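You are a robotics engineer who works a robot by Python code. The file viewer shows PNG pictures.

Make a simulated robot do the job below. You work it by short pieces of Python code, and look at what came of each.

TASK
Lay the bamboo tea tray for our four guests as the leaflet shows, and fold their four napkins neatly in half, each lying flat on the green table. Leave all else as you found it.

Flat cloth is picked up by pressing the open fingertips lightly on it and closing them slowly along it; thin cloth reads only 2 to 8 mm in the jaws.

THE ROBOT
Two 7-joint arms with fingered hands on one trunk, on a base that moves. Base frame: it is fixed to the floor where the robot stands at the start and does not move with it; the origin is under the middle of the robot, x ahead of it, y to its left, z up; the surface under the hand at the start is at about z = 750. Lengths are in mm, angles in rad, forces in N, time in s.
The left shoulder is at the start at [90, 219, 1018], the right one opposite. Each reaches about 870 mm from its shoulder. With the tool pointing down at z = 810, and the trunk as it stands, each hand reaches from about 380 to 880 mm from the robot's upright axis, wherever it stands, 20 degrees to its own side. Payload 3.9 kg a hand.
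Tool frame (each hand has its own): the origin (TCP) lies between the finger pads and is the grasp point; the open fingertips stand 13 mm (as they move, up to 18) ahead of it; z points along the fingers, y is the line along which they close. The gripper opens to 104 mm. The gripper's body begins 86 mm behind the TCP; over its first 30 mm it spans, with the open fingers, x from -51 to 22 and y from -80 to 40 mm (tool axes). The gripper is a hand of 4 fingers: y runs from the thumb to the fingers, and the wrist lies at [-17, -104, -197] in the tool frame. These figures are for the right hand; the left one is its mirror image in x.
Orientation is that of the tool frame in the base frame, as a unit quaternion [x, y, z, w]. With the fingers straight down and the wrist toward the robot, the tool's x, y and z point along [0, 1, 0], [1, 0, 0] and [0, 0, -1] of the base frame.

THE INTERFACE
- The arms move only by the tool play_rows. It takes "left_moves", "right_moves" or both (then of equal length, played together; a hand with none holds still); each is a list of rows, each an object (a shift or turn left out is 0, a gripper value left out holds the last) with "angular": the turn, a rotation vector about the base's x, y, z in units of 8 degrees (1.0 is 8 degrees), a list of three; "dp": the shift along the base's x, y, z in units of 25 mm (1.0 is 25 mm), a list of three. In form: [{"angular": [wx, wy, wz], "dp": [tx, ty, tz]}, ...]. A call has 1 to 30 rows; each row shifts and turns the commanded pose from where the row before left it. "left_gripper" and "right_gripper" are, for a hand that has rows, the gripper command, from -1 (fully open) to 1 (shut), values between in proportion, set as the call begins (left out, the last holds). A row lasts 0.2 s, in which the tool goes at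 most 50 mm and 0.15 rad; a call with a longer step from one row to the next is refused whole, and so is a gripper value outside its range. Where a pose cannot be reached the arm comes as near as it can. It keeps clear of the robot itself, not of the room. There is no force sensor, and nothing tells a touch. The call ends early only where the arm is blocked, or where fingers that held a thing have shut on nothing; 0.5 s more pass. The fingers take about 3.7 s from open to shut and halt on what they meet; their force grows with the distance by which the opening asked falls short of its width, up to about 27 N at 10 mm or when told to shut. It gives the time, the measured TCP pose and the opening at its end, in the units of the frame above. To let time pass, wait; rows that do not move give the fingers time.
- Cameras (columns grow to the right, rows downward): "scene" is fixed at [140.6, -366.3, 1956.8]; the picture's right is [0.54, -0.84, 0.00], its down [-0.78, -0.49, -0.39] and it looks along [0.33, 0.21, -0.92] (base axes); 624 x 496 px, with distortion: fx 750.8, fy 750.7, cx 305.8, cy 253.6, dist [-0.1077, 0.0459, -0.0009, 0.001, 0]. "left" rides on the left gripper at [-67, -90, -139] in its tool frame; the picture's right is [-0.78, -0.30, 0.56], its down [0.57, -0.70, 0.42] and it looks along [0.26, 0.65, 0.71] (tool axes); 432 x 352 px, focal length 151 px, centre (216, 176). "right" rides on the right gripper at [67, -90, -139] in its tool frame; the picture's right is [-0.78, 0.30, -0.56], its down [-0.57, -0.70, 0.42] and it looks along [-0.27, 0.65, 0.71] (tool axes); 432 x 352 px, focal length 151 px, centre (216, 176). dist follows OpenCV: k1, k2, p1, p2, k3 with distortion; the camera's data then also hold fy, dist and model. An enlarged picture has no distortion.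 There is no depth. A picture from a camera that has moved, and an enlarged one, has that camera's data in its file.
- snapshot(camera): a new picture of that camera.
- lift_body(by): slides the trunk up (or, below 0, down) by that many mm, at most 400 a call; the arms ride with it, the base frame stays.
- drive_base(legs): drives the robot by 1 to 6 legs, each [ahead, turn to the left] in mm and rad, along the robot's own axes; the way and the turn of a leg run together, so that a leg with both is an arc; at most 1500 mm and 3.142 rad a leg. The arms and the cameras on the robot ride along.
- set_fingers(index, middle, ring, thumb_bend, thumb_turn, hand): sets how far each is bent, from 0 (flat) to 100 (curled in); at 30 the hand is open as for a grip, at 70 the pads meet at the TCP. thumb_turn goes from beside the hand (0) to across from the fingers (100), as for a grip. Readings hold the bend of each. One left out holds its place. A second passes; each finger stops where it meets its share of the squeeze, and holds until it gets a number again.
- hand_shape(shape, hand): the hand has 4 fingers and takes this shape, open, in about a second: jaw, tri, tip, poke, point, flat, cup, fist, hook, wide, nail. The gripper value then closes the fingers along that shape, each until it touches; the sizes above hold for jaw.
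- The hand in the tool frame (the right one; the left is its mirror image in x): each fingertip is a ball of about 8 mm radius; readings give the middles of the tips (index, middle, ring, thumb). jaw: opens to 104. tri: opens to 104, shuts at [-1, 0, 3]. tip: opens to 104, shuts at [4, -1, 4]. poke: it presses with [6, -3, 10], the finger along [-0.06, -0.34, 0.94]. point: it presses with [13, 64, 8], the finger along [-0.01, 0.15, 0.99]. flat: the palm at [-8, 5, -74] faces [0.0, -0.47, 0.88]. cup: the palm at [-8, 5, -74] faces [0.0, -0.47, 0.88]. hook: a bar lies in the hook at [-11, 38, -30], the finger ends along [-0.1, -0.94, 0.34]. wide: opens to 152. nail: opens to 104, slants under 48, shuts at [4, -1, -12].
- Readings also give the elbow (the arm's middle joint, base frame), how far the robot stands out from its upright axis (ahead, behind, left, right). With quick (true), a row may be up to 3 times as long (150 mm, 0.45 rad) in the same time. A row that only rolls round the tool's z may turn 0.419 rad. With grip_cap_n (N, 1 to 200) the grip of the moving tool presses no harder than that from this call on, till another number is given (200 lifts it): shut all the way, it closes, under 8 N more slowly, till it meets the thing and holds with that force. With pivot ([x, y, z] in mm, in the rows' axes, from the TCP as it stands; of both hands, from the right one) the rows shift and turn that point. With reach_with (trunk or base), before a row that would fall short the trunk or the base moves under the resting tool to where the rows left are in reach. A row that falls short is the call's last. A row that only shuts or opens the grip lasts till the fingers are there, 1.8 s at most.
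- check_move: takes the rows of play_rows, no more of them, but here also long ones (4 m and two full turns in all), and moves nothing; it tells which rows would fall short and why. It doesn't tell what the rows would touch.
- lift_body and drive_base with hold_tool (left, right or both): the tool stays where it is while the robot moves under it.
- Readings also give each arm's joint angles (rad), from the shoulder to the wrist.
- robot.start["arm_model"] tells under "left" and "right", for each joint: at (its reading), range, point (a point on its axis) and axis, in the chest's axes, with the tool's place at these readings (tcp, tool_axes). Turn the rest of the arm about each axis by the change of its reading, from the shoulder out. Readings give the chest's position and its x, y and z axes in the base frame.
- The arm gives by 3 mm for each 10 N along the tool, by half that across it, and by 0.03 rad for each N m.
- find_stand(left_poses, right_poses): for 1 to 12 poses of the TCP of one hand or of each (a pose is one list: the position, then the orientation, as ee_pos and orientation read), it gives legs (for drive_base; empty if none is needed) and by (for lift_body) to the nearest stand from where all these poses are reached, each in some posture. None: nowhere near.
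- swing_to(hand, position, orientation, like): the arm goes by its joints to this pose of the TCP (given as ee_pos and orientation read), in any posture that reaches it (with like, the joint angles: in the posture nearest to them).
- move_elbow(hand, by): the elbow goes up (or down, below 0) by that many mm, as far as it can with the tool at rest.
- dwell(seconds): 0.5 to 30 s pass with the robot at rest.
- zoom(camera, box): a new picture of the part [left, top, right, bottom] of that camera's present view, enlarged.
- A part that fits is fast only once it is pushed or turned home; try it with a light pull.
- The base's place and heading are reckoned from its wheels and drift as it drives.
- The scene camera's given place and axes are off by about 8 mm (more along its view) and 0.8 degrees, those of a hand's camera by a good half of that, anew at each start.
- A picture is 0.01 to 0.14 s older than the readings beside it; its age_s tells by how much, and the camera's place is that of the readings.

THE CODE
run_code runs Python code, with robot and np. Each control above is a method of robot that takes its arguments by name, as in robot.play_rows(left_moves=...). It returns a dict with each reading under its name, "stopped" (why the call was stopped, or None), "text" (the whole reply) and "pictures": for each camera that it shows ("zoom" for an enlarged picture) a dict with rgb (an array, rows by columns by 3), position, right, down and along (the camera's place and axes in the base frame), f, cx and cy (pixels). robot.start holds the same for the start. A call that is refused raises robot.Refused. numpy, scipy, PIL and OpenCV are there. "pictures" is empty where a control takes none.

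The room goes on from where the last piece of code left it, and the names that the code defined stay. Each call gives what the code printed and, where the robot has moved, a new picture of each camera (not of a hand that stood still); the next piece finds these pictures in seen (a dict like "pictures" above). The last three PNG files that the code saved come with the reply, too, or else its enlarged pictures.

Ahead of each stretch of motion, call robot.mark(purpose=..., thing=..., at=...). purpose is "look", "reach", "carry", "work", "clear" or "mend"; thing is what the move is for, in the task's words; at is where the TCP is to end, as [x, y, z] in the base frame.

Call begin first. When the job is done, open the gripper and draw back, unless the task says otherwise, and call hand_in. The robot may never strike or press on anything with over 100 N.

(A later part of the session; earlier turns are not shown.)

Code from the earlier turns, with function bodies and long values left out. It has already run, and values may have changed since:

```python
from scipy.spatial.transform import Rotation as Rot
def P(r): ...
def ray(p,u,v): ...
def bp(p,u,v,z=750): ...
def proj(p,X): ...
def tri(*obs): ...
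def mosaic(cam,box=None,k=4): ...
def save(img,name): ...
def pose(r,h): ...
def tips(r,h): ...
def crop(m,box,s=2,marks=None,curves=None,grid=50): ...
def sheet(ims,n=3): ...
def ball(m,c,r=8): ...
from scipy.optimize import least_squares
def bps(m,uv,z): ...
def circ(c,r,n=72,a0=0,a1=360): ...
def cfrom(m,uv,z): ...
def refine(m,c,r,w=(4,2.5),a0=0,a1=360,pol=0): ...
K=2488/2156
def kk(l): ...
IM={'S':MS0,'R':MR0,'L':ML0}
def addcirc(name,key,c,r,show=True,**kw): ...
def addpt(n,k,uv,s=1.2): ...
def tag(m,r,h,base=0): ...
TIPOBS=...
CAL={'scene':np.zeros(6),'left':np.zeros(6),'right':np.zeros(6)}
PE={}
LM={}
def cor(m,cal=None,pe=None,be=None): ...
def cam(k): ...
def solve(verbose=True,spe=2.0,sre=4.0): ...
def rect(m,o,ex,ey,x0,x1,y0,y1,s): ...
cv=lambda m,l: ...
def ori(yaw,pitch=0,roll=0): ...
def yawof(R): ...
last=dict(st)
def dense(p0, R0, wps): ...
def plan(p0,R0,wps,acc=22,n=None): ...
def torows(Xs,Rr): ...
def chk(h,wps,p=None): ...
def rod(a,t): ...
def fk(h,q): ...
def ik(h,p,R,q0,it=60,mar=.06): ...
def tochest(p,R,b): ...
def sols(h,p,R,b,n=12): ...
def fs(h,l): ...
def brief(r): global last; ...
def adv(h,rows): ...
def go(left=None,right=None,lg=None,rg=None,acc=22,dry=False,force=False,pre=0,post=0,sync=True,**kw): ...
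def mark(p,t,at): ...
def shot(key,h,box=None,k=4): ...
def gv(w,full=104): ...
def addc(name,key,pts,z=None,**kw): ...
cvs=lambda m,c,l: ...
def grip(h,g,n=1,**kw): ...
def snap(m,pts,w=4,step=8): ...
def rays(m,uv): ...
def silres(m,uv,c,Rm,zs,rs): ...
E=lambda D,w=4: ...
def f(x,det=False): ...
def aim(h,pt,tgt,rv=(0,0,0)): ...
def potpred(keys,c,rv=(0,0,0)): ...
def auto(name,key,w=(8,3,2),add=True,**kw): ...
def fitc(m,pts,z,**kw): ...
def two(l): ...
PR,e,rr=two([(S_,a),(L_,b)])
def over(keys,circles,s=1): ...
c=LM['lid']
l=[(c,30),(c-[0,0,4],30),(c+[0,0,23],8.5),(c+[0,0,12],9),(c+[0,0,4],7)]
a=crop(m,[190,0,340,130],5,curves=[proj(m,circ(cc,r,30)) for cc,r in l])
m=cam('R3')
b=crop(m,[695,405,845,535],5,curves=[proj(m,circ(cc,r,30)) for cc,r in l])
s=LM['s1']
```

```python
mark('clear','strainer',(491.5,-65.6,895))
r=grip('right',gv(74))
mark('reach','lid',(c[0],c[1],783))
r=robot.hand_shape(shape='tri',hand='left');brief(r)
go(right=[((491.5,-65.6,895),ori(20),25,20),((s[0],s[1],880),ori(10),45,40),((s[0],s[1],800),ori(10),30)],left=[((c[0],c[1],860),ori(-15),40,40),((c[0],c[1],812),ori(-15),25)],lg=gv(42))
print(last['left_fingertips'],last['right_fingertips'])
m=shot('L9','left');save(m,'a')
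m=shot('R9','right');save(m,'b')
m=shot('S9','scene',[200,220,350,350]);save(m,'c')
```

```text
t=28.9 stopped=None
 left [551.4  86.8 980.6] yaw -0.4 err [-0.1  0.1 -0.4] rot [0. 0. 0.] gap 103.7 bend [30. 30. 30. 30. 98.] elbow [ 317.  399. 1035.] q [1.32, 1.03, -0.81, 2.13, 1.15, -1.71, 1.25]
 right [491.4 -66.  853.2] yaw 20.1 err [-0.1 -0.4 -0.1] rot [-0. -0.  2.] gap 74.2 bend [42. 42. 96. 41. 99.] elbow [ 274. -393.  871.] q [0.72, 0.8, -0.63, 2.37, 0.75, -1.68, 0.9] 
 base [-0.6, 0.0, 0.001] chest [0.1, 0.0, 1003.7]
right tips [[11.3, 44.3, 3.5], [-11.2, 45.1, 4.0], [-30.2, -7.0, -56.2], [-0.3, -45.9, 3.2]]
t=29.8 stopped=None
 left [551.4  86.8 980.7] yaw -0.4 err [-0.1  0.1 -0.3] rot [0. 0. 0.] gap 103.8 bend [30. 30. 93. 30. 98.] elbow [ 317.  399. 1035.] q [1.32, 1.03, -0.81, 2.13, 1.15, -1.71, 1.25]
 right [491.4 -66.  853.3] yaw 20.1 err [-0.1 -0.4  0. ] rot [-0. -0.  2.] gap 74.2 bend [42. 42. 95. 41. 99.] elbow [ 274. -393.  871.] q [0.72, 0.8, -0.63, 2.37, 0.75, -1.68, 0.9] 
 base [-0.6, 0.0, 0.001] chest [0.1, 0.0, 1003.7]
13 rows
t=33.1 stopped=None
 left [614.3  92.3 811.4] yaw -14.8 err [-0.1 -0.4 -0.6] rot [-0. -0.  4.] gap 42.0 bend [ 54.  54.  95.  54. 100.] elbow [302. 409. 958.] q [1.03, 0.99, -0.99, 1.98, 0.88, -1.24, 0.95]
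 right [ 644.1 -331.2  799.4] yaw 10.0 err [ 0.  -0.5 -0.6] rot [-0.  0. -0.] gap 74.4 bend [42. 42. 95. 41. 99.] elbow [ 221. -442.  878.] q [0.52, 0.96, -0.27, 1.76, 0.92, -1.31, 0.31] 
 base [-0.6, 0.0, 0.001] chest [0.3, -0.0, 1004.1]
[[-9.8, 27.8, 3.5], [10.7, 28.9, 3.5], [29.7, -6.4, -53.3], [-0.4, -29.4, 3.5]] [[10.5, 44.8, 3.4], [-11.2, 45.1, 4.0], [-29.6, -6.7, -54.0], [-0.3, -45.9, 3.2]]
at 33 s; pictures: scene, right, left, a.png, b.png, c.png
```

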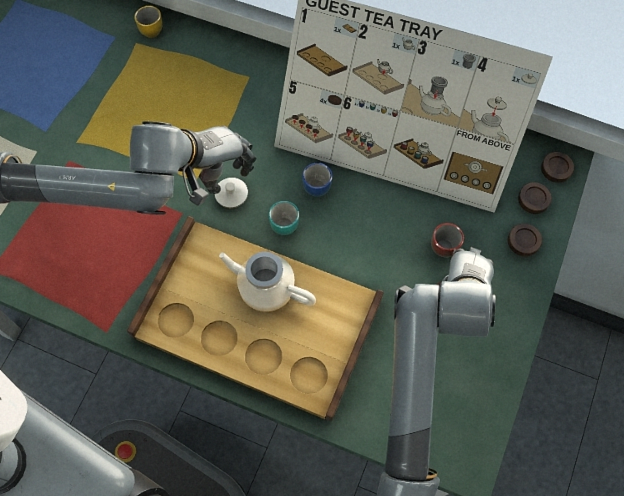

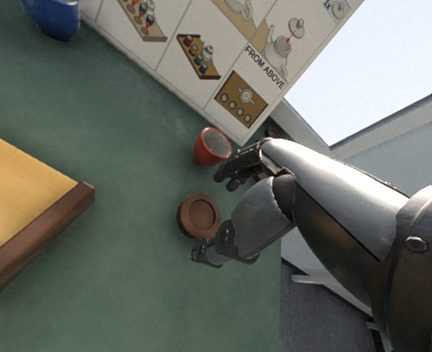

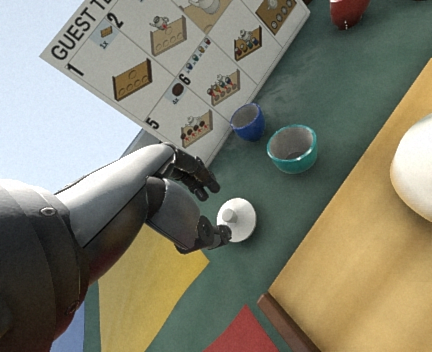

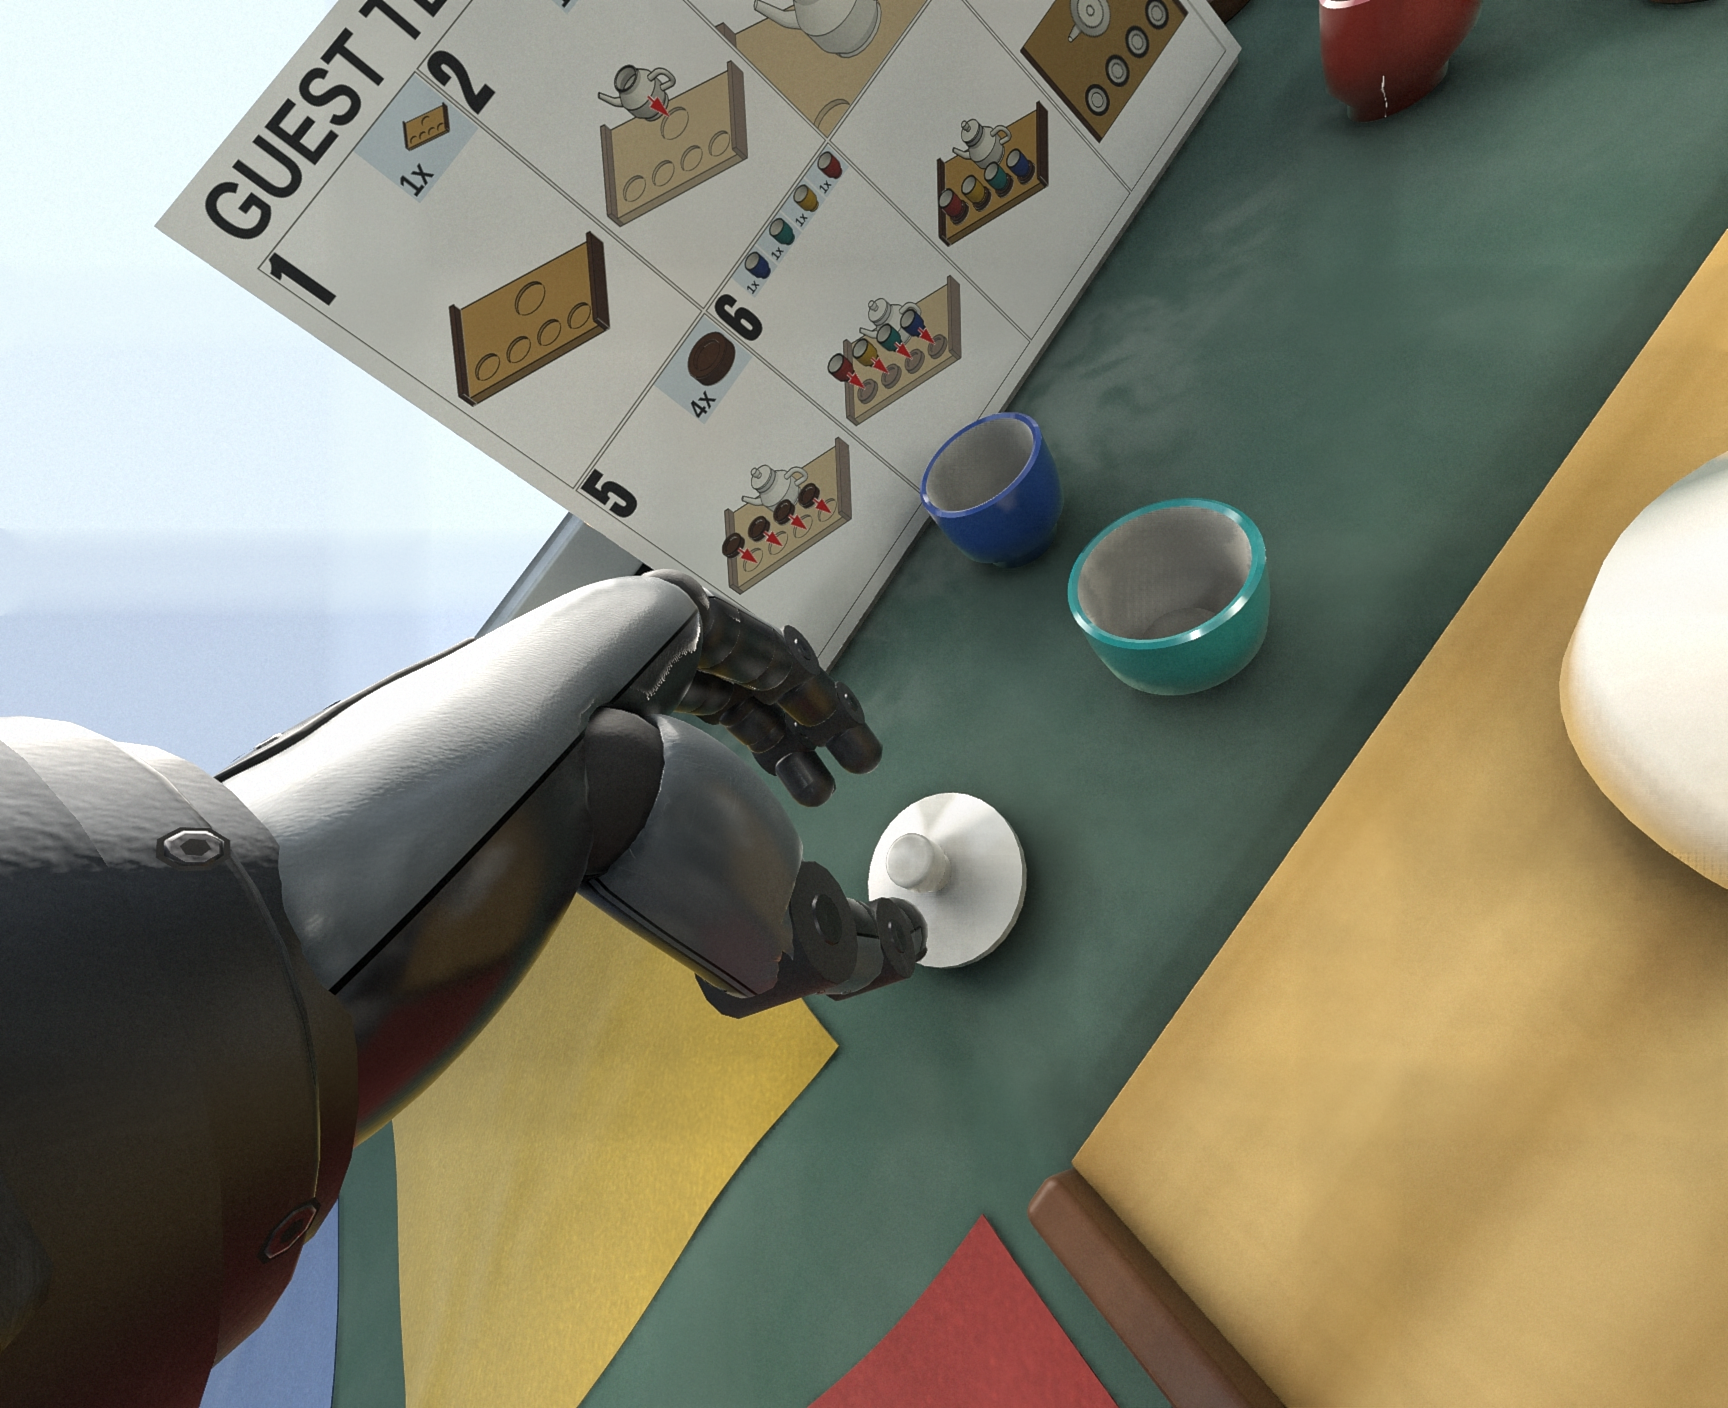

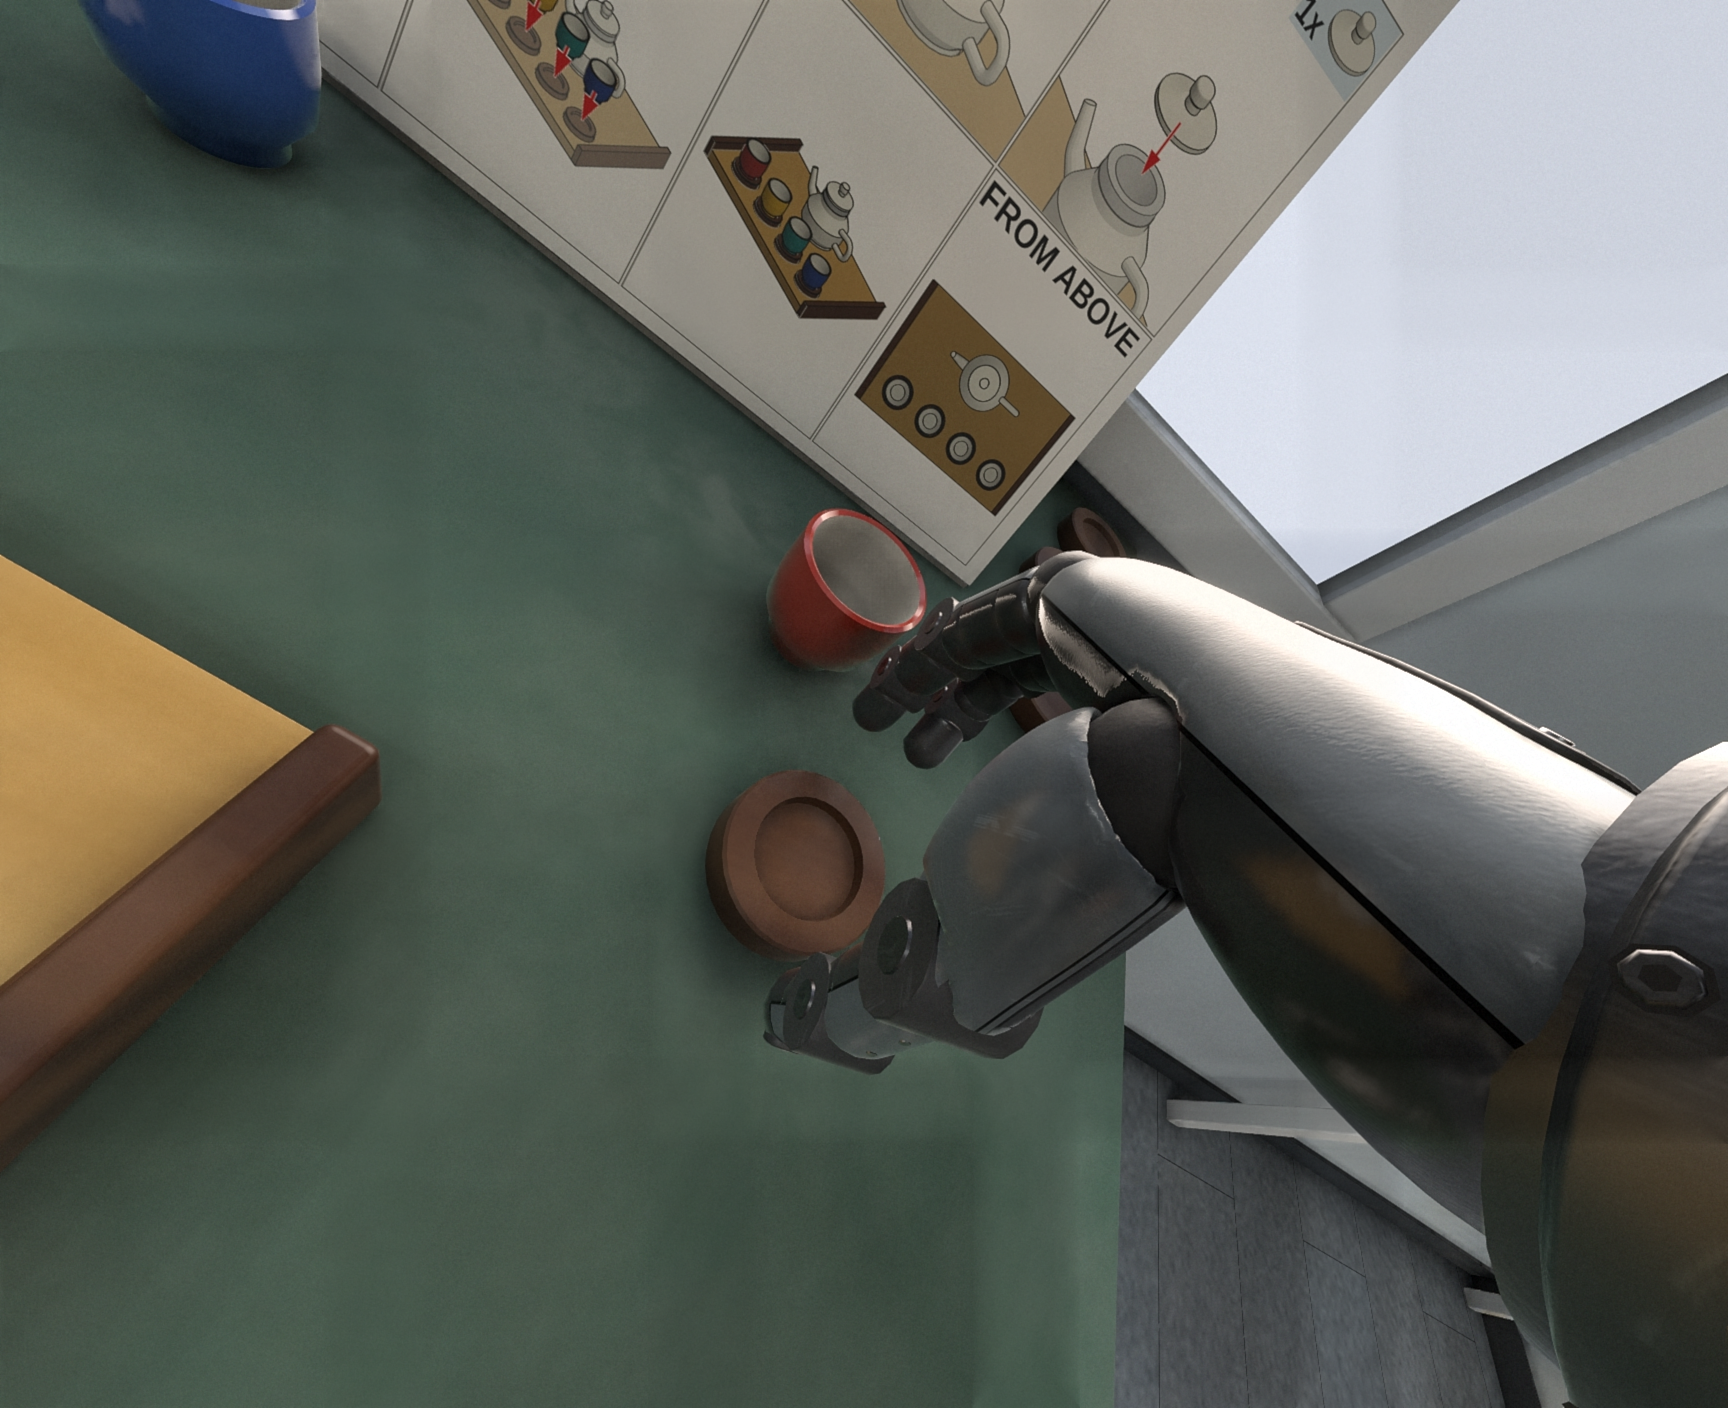

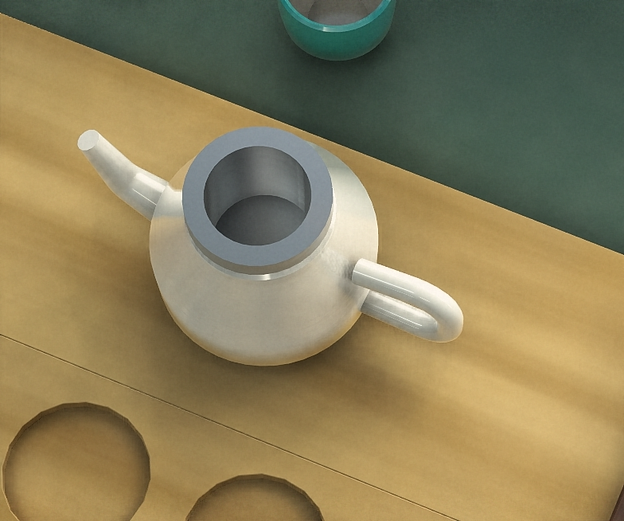

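```python
ims=[]
addc('lid','L9',[(868,880),(895,815),(950,793),(1005,820),(1024,875),(1000,940),(945,967)],w=(2,1.5))
addc('blue','L9',[(921,492),(950,437),(1005,412),(1040,435),(1010,492),(950,518)])
addc('teal','L9',[(1068,595),(1110,527),(1195,499),(1265,540),(1225,622),(1130,648)])
for n,uv in dict(g1=(259,269),g26=(705,310),g37=(827,139),lfBR=(1240,48),yelNR=(838,1046),redFR=(982,1216)).items(): addpt(n,'L9',uv,1.2)
addc('s1_in','R9',[(754,850),(770,810),(803,797),(845,818),(862,863),(848,907),(812,921),(772,900)])
addc('red','R9',[(803,540),(835,509),(890,535),(926,600),(898,633),(835,602)])
for n,uv in dict(g48=(996,165),lfBR=(969,584),faPot=(984,383),faTL=(933,280),faBR=(995,514)).items(): addpt(n,'R9',uv,1.2)
TIPOBS+=[('L9',0,(858,749)),('L9',1,(811,783)),('R9',0,(875,708)),('R9',1,(928,744))]
solve()
S_=cam('S9');ST,r_=fitc(S_,[(204,195),(257,146),(311,195),(257,246)],855.3);print('strainer in pot',ST,r_)
save(sheet(ims,6),'a')
```

```text
lid L9 [608.8  93.9 764.9] 28.93 0.07
blue L9 [696.4 -24.6 800.7] 24.66 0.1
teal L9 [605.7 -16.1 800.9] 24.67 0.09
s1_in R9 [ 641.6 -331.8  768.7] 20.08 0.05
red R9 [ 727.8 -281.2  800.9] 27.33 0.12
  off teal R [-1.9  0.6]
  tip R 0 [ 3.7 -4.9]
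  tip R 1 [ 0.1 -4.4]
  tip R 2 [5.8 0.3]
  tip R 3 [2.5 1. ]
  tip L 0 [-0.5 -1.3]
  tip L 1 [ 2.5 -4.3]
  tip L 2 [-0.6  2.8]
  tip L 3 [-5.8 -7.6]
  tip L9 0 [5.5 3.7]
  tip L9 1 [3.9 0.9]
  tip R9 0 [ 0.1 -2.6]
  tip R9 1 [-3.5 -1.2]
cost 50.9 {'scene': array([-0.9, -0.4,  7.6,  8.5,  1.3,  4.1]), 'left': array([-0.7, -5.3, -3.3,  1.8, -0.2, -4.6]), 'right': array([ 1.3, -2.5,  8.6, -1.7, -4.9, -1.7])}
{'R': array([-0.2, -0.6, -0.3,  3.3,  1.5, -1.2]), 'L': array([ 0.7,  0.2,  1.6, -1.5, -1. ,  1.7]), 'R1': array([ 0.4,  0.1, -1.5, -0.9,  3.7, -0.7]), 'R3': array([ 0.3, -0.4,  0.9, -0.2,  1.6,  0.7]), 'R5': array([-0.5, -0.3, -1.3,  0.6, -1.2,  2.7]), 'L9': array([ 0.6,  1.1,  1.4, -0.4, -0.1,  0.5]), 'R9': array([-1.4, -0.3, -1.3, -0.1,  0.2, -0.5])} {}
bluFR [787.6 498.5 754.2] 0 | bluNR [537.5 471.9 753.9] 0 | blue [707.6 -31.1 800.4] 25.8 | faBR [ 847.2 -308.9  789.1] 0 | faPot [ 856.9 -260.2  824.3] 0 | faTL [ 854.7 -214.6  838.2] 0 | g1 [871.6 103.6 990.6] 0 | g26 [830.5  -8.8 877.5] 0 | g37 [ 853.  -106.6  877.8] 0 | g48 [ 875.6 -204.6  877.8] 0 | h1 [364.6  31.6 771.2] 30.2 | h2 [377.6 -47.1 771.2] 30.3 | h3 [ 390.7 -125.8  771.2] 30.2 | h4 [ 403.6 -204.6  771.2] 30.2 | hp [494.2 -67.9 771.1] 38.2 | lfBL [738.2  81.5 758.6] 0 | lfBR [ 833.2 -325.8  758.7] 0 | lfTR [ 980.1 -292.  1017.4] 0 | lid [614.   92.3 764.7] 30.0 | potin [ 502.2 -405.7  830.5] 26.5 | red [ 725.5 -281.5  800.6] 26.0 | redFR [536.9 145.3 754.7] 0 | s1 [ 644.1 -330.4  768.3] 28.3 | s1_in [ 644.1 -330.4  768.4] 19.4 | s2 [ 812.  -395.6  768.3] 28.9 | s3 [ 897.3 -375.4  768.4] 28.7 | s4 [ 979.1 -384.1  768.3] 28.8 | seamL [397.5  86.8 771.2] 0 | seamR [ 452.7 -244.4  771.2] 0 | spout [ 563.7 -358.3  826.9] 0 | strainer [ 692.3 -168.2  807.8] 30.0 | strainer_in [ 692.2 -168.1  807.8] 21.2 | tabFR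 [ 377.5 -549.6  747.2] 0 | teal [612.6 -22.5 800.4] 25.9 | yelFL [797.1 454.7 754.3] 0 | yelFR [847.6 210.9 754. ] 0 | yelNL [550.7 406.5 754. ] 0 | yelNR [601.1 162.6 754.1] 0 | yellow [838.  445.4 800.5] 25.8 | 
strainer in pot [492.6 -64.8 855.3] 21.36854747747086
at 33 s; pictures: a.png
```

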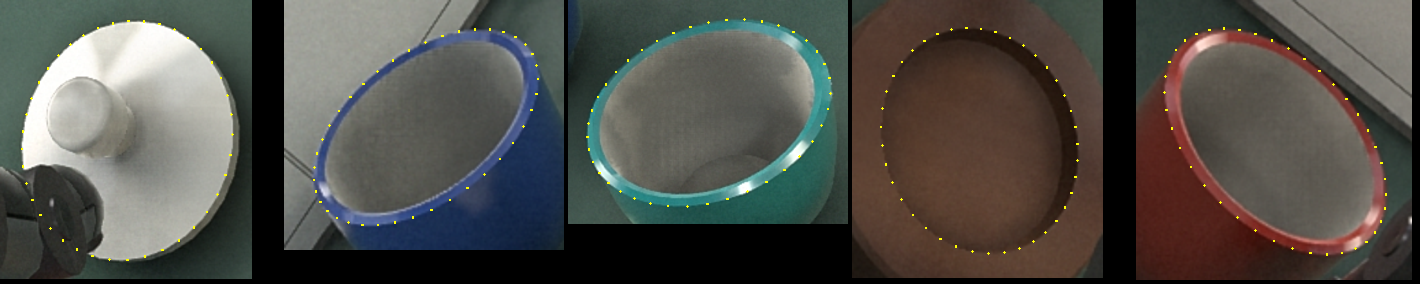

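```python
go(left=[((613.5,91.5,783.3),ori(-15),10)],lg=gv(34))
r=grip('left',gv(2),grip_cap_n=10)
m=shot('L10','left',[150,140,290,260]);m=shot('S10','scene',[170,130,290,230])
c=LM['lid'];PE['L10']=PE['L9']
save(over(['L10','S10'],[(c,30),(c+[0,0,22],8.5)],1.5),'a')
```

```text
3 rows
t=34.1 stopped=None
 left [613.8  91.6 782.7] yaw -14.8 err [ 0.3  0.1 -0.6] rot [0. 0. 4.] gap 32.2 bend [ 57.  57.  95.  58. 100.] elbow [299. 408. 945.] q [0.99, 0.97, -1.02, 1.96, 0.81, -1.2, 0.97]
 right [ 644.1 -330.9  799.6] yaw 10.0 err [ 0.  -0.2 -0.4] rot [-0.  0. -0.] gap 74.4 bend [42. 42. 95. 41. 99.] elbow [ 222. -442.  879.] q [0.52, 0.96, -0.27, 1.76, 0.92, -1.31, 0.31] 
 base [-0.6, 0.0, 0.001] chest [0.2, -0.0, 1004.1]
t=35.8 stopped=None
 left [613.7  91.6 782.8] yaw -14.8 err [ 0.2  0.1 -0.5] rot [0. 0. 4.] gap 8.9 bend [ 66.  70.  98.  65. 100.] elbow [298. 408. 945.] q [0.99, 0.97, -1.02, 1.96, 0.81, -1.2, 0.97]
 right [ 644.  -330.9  799.6] yaw 10.0 err [-0.1 -0.2 -0.4] rot [-0.  0. -0.] gap 74.4 bend [42. 42. 95. 41. 99.] elbow [ 222. -442.  879.] q [0.52, 0.96, -0.27, 1.76, 0.92, -1.31, 0.31] 
 base [-0.6, 0.0, 0.001] chest [0.3, 0.1, 1004.1]
left tips [[-8.2, 13.2, 3.5], [11.1, 8.1, 3.1], [29.8, -7.2, -59.0], [-0.1, -15.8, 3.2]]
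at 36 s; pictures: scene, left, a.png
```

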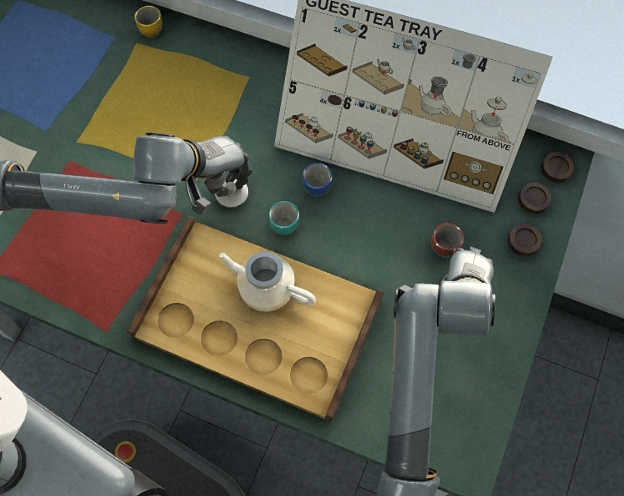

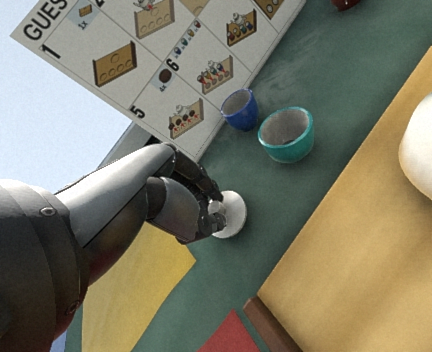

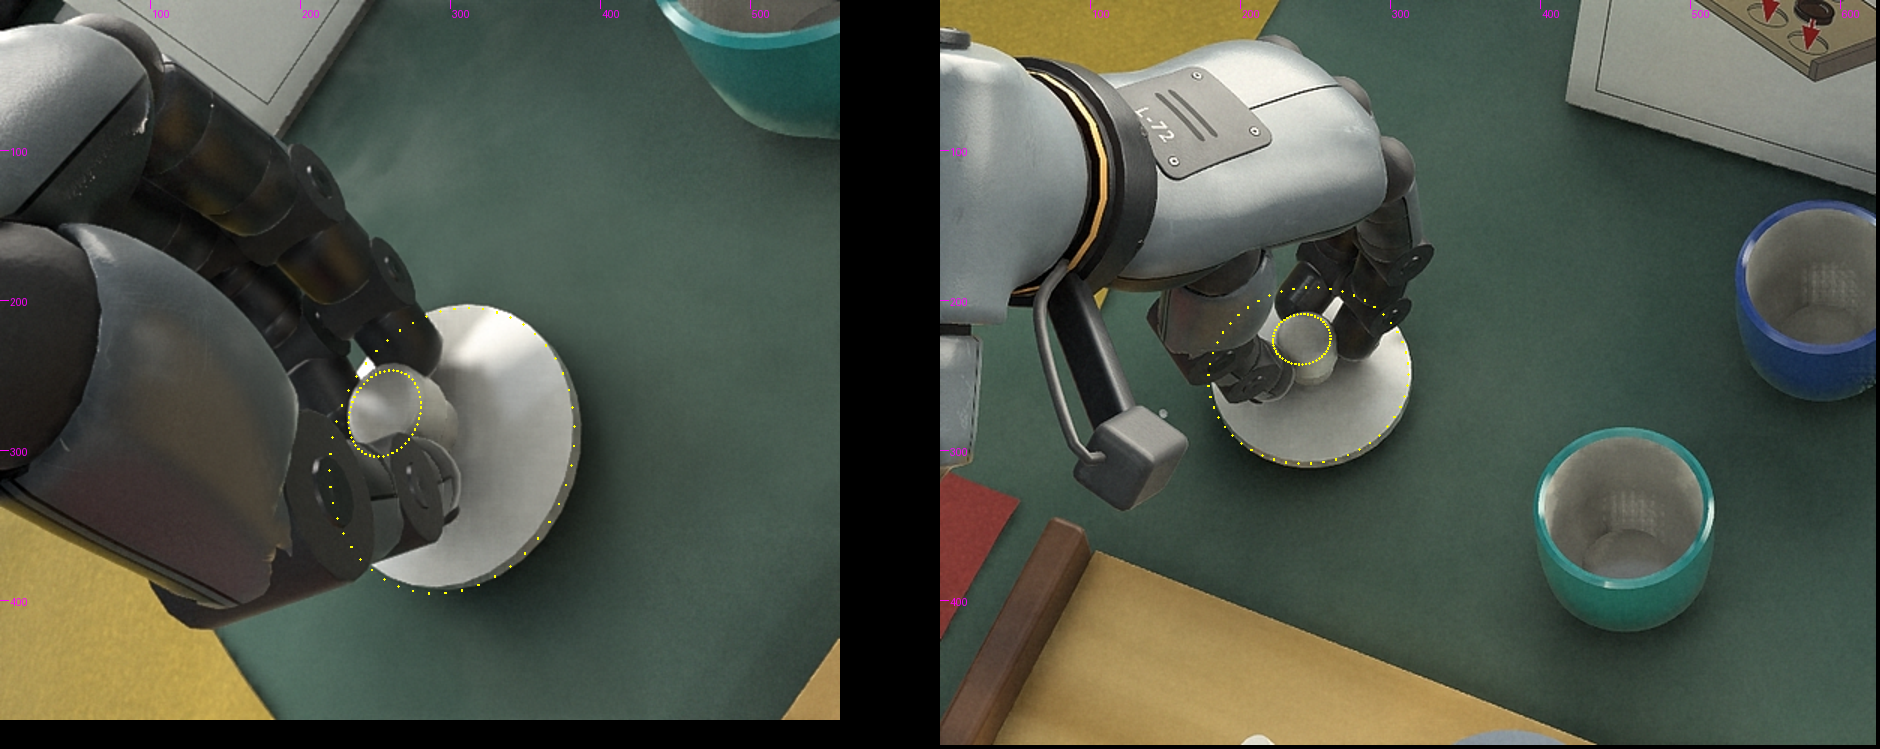

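```python
mark('carry','lid',(492.2,-65.6,878))
go(left=[((613.5,91.5,905),ori(-15),30,70),((492.2,-65.6,905),ori(-15),38,12),((492.2,-65.6,893),ori(-15),10)],lg=1,acc=16)
print(last['left_fingertips'])
m=shot('L11','left');m=shot('S11','scene',[200,200,350,320])
ims=[]
for n in('h4','h3','h2'):
    try: auto(n,'L11',w=(6,3,2))
    except Exception as e: print(n,e)
save(IM['L11'],'b');save(sheet(ims,6),'c')
c=np.array([492.6,-64.8,764.7+110.5])
save(over(['S11'],[(ST,30),(c,30),(c+[0,0,22],8.5)],1.5),'a')
```

```text
12 rows
t=38.6 stopped=None
 left [491.7 -66.3 892.8] yaw -15.0 err [-0.5 -0.7 -0.2] rot [ 3. -0.  1.] gap 8.6 bend [ 65.  70. 100.  65. 100.] elbow [363. 313. 992.] q [1.32, 0.68, -1.05, 2.16, 0.92, -1.65, 1.37]
 right [ 644.1 -331.   799.5] yaw 10.0 err [ 0.  -0.3 -0.5] rot [-0.  0. -0.] gap 74.4 bend [42. 42. 95. 41. 99.] elbow [ 222. -442.  878.] q [0.52, 0.96, -0.27, 1.76, 0.92, -1.31, 0.31] 
 base [-0.6, 0.0, 0.001] chest [0.4, -0.0, 1004.0]
[[-8.2, 13.2, 3.5], [11.1, 8.1, 3.1], [30.0, -4.0, -63.7], [0.0, -14.1, 3.6]]
h4 L11 [ 399.9 -197.   771.2] 29.34 0.11
h3 L11 [ 387.6 -120.7  771.2] 29.39 0.12
h2 L11 [375.3 -43.9 771.2] 29.5 0.09
at 39 s; pictures: scene, left, b.png, c.png, a.png
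```

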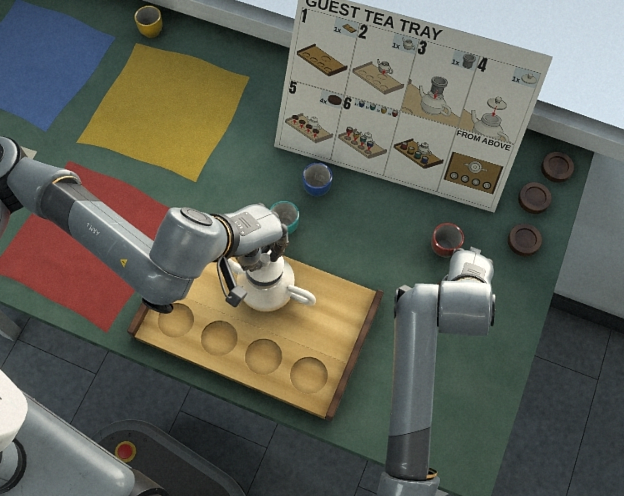

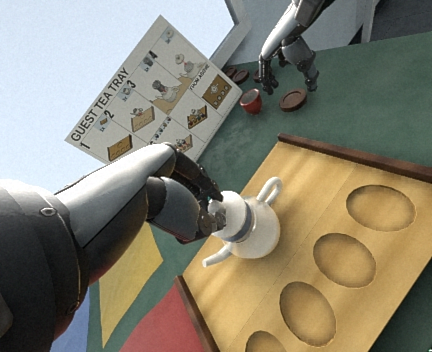

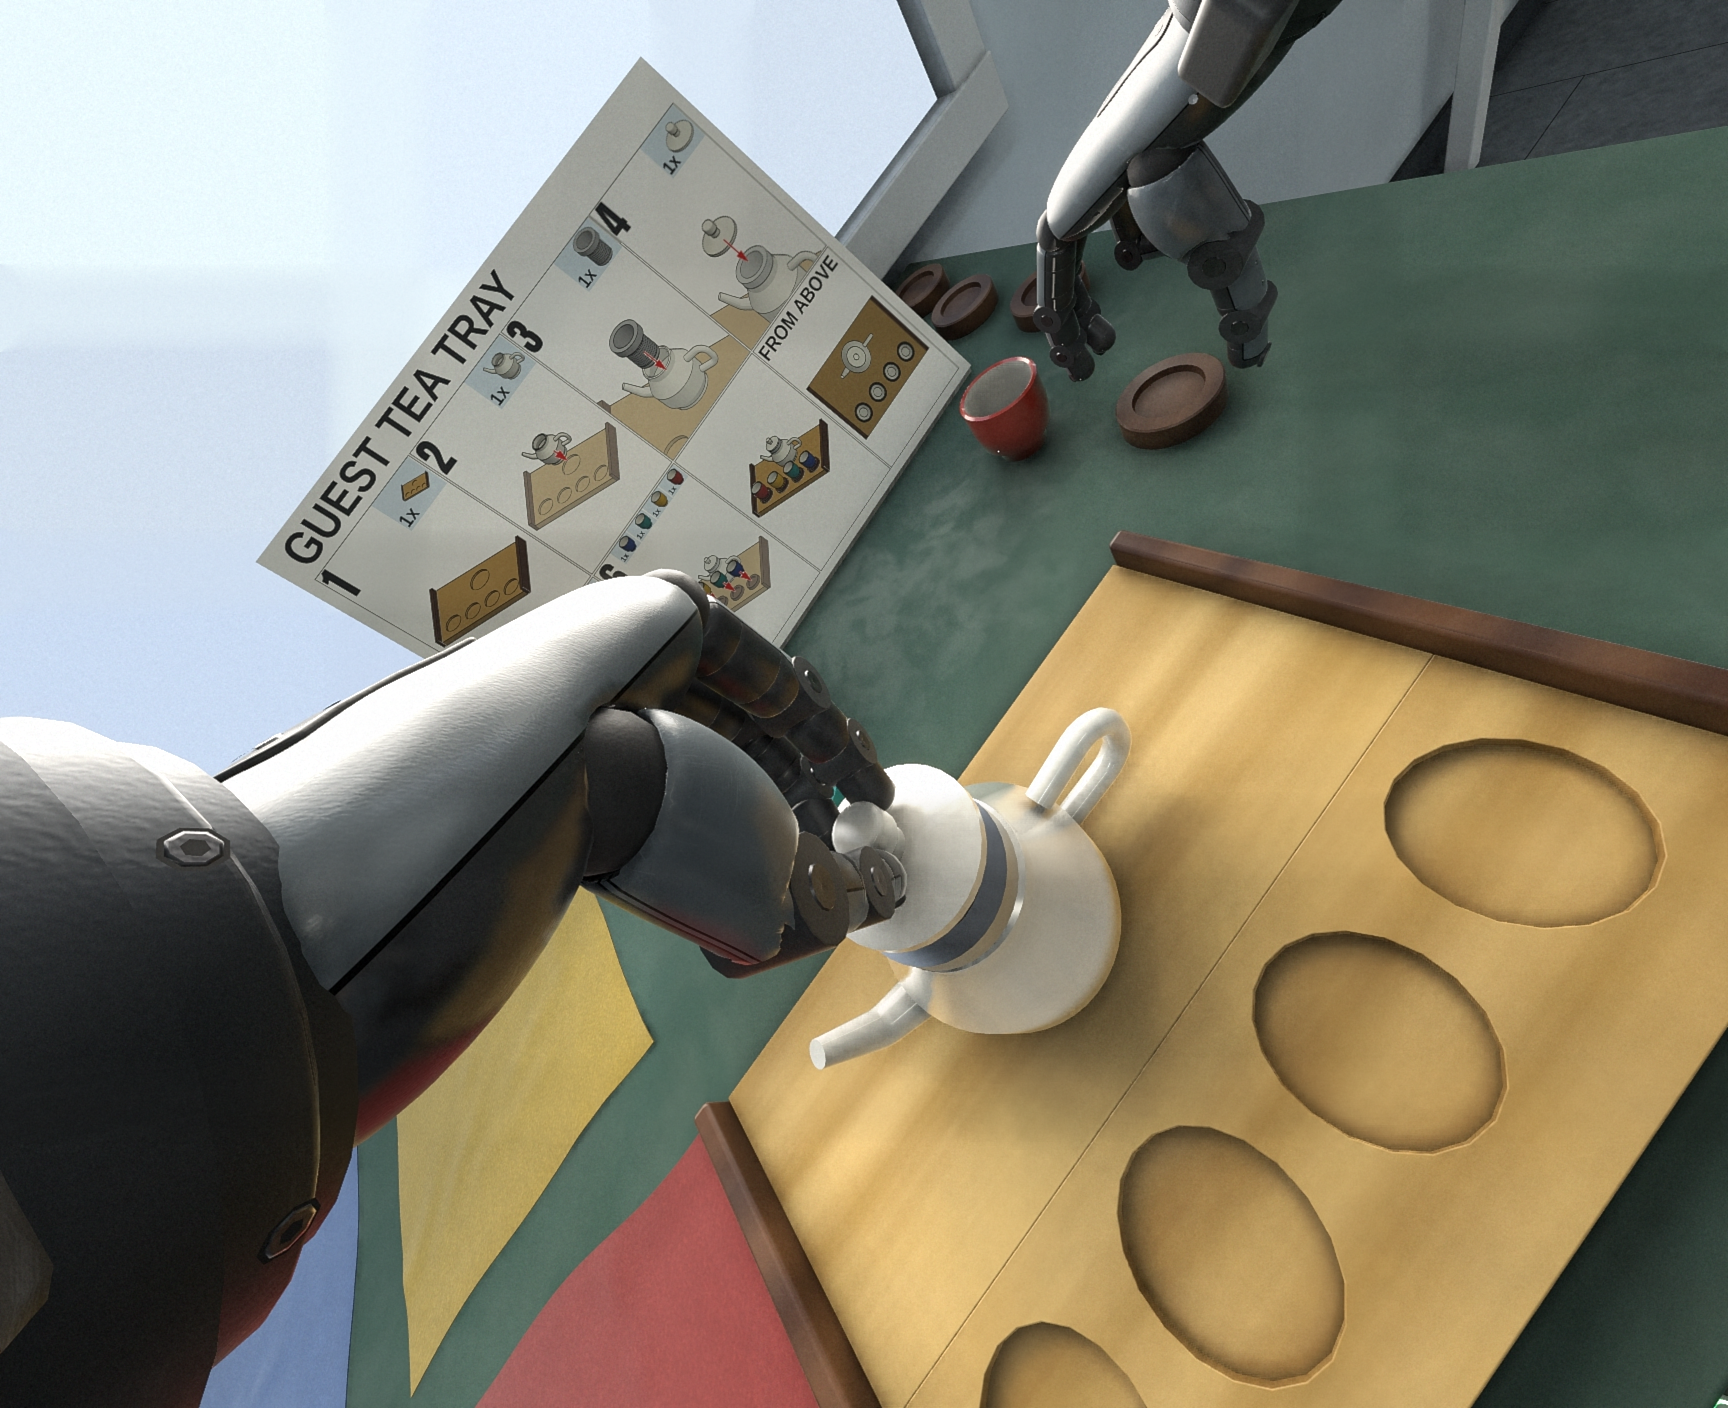

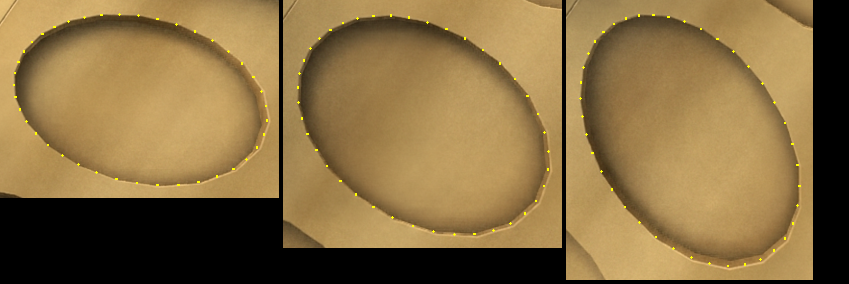

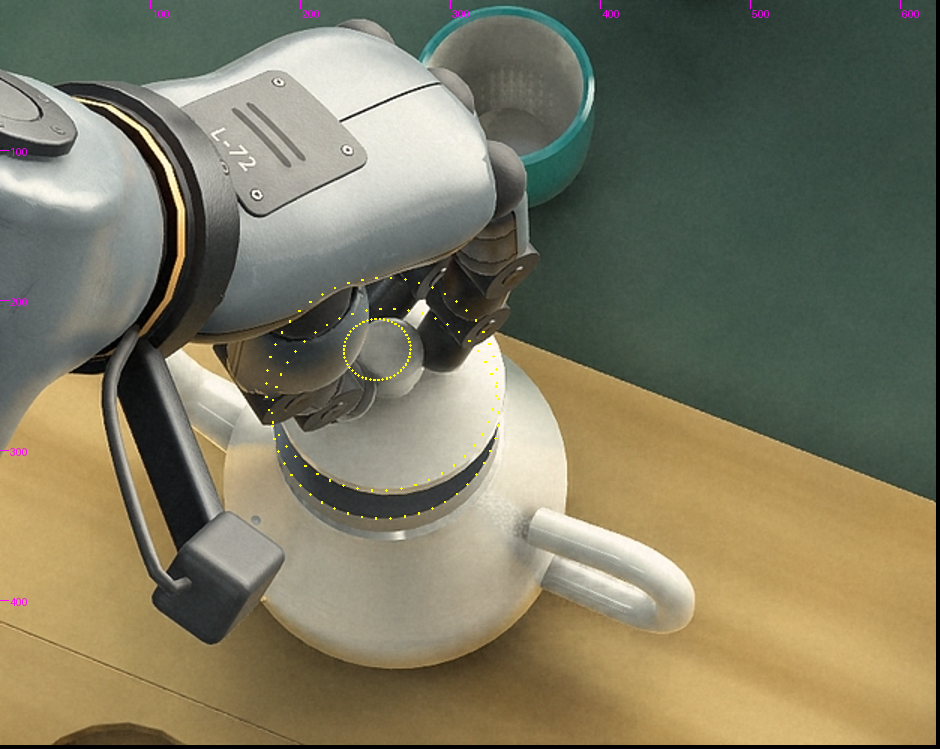

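```python
auto('red','L11',w=(3,2));auto('s1_in','L11',w=(3,2))
for n,uv in dict(g1=(314,577),g37=(672,461),g48=(753,352),lfTR=(641,57),lfBR=(971,366),yelNR=(653,1042),yelNL=(411,1397),seamR=(1434,656)).items(): addpt(n,'L11',uv,1.5)
solve(False);print(PE['L11'],CAL)
L_,S_=cam('L11'),cam('S11')
eL=snap(IM['L11'],[(895,768),(925,765),(960,788),(979,830),(978,875),(955,922),(915,948),(875,948),(852,935)],2.5,5)
eS=snap(IM['S11'],np.array([(492,340),(505,380),(500,425),(465,467),(395,490),(335,477),(295,440)])/1.5,2,4)
def fitpose(obs,c,r,extra=None):
    def f(x):
        Rm=Rot.from_rotvec([x[3],x[4],0]).as_matrix()
        o=[silres(m,e,x[:3],Rm,[0],[r])/.25 for m,e in obs]+[x[3:5]/.1]
        if extra: o+=[(proj(m,x[:3]+Rm@np.array(p))-uv)/1. for m,p,uv in extra]
        return np.concatenate(o)
    o=least_squares(f,[*c,0,0],loss='soft_l1');print('pose',o.x[:3],np.degrees(o.x[3:]),'res',np.abs(o.fun).mean()*.25);return o.x
x=fitpose([(L_,eL),(S_,eS)],c,30,[(L_,(0,0,22),(857,829)),(S_,(0,0,22),(382/1.5,348/1.5))])
print(fitc(L_,[(985,805),(1003,850),(1002,900),(975,945),(930,967),(895,958)],855.3),ST)
Rm=Rot.from_rotvec([x[3],x[4],0])
cv=lambda m:[proj(m,x[:3]+Rm.apply(circ([0,0,z],r,50))) for z,r in((0,30),(22,8.5))]+[proj(m,circ(ST,30,50))]
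save(sheet([crop(L_,[800,740,1050,1000],3,curves=cv(L_)),crop(S_,[150,150,400,410],3,curves=cv(S_))]),'a')
```

```text
red L11 [ 711.2 -272.5  800.6] 24.92 0.18
s1_in L11 [ 632.8 -320.4  768.4] 18.61 0.1
[ 1.1  0.4  1.1 -1.2 -0.3  1.7] {'scene': array([-0.7, -0.1,  7.5,  8.6,  1.2,  4.4]), 'left': array([-0.8, -5.4, -3.2,  1.8, -0.6, -5.2]), 'right': array([ 1.3, -2.5,  8.7, -2. , -5.1, -1.6])}
pose [493.9 -66.6 871.6] [-3.3  0.6] res 0.41079904346502355
(array([492.2, -65.2, 855.3]), np.float64(29.863037813884507)) [492.6 -64.8 855.3]
at 39 s; pictures: a.png
```

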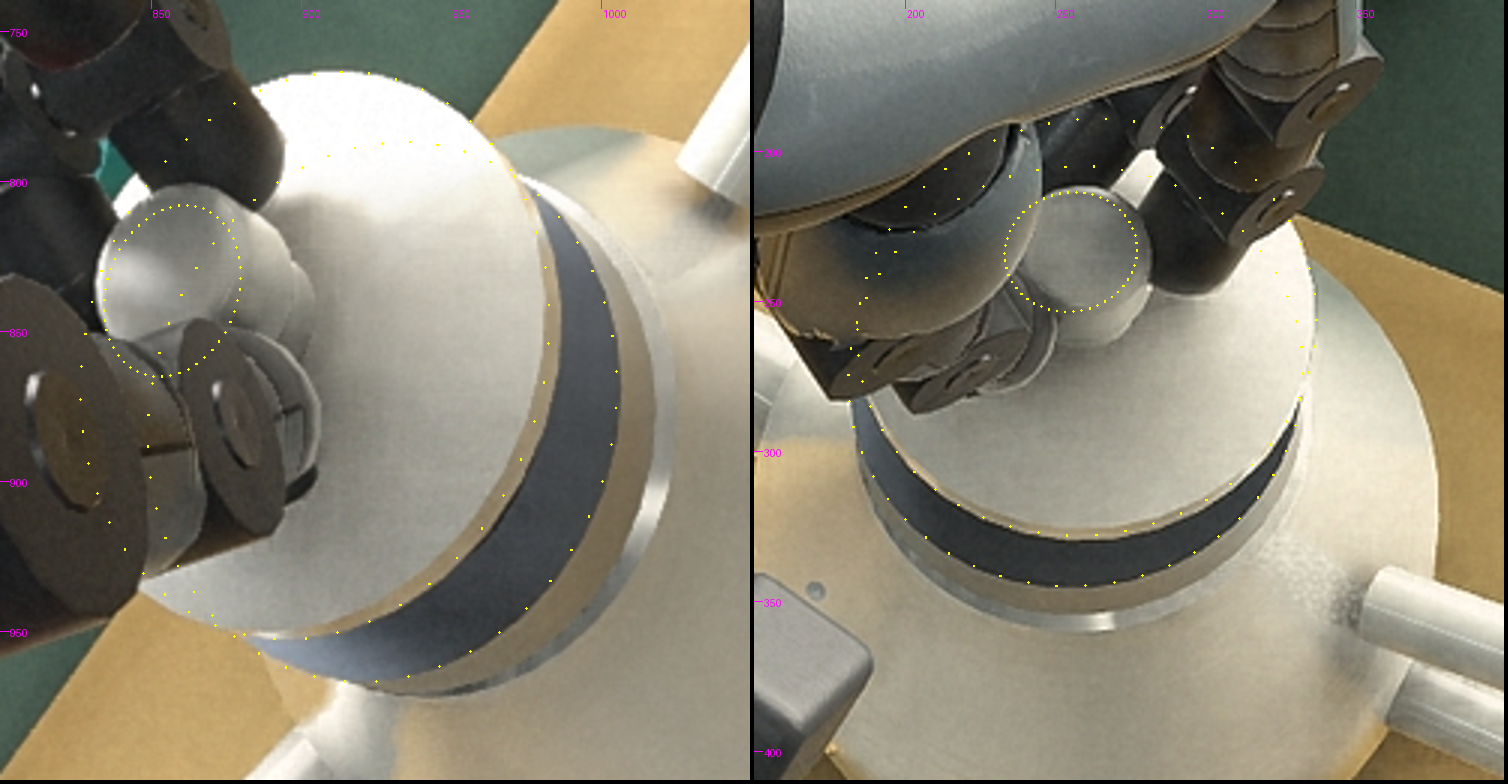

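```python
eL=np.vstack([snap(IM['L11'],[(886,769),(912,763),(940,770),(962,787)],2.5,4),snap(IM['L11'],[(981,810),(987,845),(982,880),(962,918),(930,944),(895,952),(865,946),(848,936)],2.5,4)])
eS=np.vstack([snap(IM['S11'],[(331,226),(335,240),(337,252)],2,3),snap(IM['S11'],[(329,288),(312,311),(288,325),(262,329),(230,323),(205,305),(190,285)],2,4)])
def fitpose2(obs,c,zs,rs,extra=None,st=.1):
    def f(x):
        Rm=Rot.from_rotvec([x[3],x[4],0]).as_matrix()
        o=[silres(m,e,x[:3],Rm,zs,rs)/.25 for m,e in obs]+[x[3:5]/st]
        if extra: o+=[(proj(m,x[:3]+Rm@np.array(p))-uv)/.5 for m,p,uv in extra]
        return np.concatenate(o)
    o=least_squares(f,[*c,0,0],loss='soft_l1');print('pose',o.x[:3],np.degrees(o.x[3:]),'res',np.abs(o.fun).mean()*.25);return o.x
x=fitpose2([(L_,eL),(S_,eS)],c,[-3.5,0],[30,30],[(L_,(0,0,22),(855,828)),(S_,(0,0,22),(256,232))])
Rm=Rot.from_rotvec([x[3],x[4],0]);print('plug',x[:3]+Rm.apply([0,0,-12]))
cv=lambda m:[proj(m,x[:3]+Rm.apply(circ([0,0,z],r,50))) for z,r in((0,30),(22,8))]+[proj(m,circ(ST,30,50))]
save(sheet([crop(L_,[800,740,1050,1000],3,curves=cv(L_)),crop(S_,[150,150,400,410],3,curves=cv(S_))]),'a')
```

```text
pose [494.2 -66.3 873.9] [1.4 0.5] res 0.14580246446917552
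plug [494.1 -66.  861.9]
at 39 s; pictures: a.png
```

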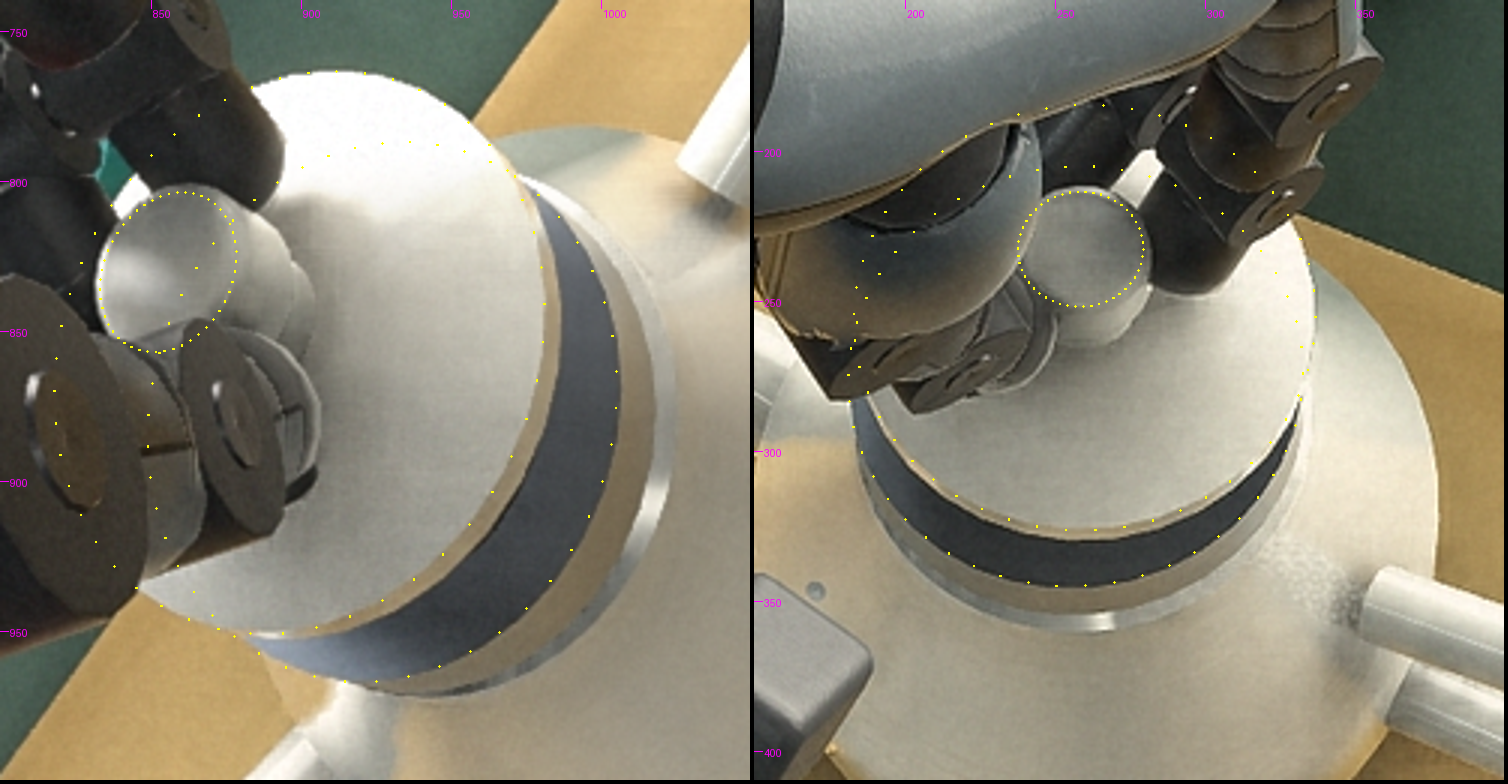

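```python
p1,R1=aim('left',(494.1,-66.1,862),(492.4,-65.0,858),(-1.2,-.4,0));p2=p1+[0,0,-11.2]
go(left=[(p1,R1,5,1),(p2,R1,4)])
print(last['left_fingertips'])
shot('L12','left',[170,160,300,280]);shot('S12','scene',[200,200,350,320]);PE['L12']=PE['L11']
c=np.array([492.4,-65,859])
save(over(['L12','S12'],[(c,30),(c+[0,0,22],8),(PR,30)],1.6),'a')
```

```text
5 rows
t=39.9 stopped=None
 left [490.7 -64.2 877.4] yaw -14.8 err [ 0.4 -0.3 -0.4] rot [ 3. -2.  4.] gap 8.2 bend [ 65.  70. 100.  65. 100.] elbow [359. 321. 981.] q [1.28, 0.69, -1.07, 2.18, 0.87, -1.62, 1.38]
 right [ 644.1 -331.   799.6] yaw 10.0 err [ 0.  -0.3 -0.4] rot [-0.  0. -0.] gap 74.4 bend [42. 42. 95. 41. 99.] elbow [ 222. -442.  878.] q [0.52, 0.96, -0.27, 1.76, 0.92, -1.31, 0.31] 
 base [-0.6, 0.0, 0.001] chest [0.3, -0.0, 1004.0]
[[-8.2, 13.2, 3.5], [11.0, 8.1, 3.6], [30.0, -4.0, -63.7], [0.0, -14.1, 3.6]]
at 40 s; pictures: scene, left
```

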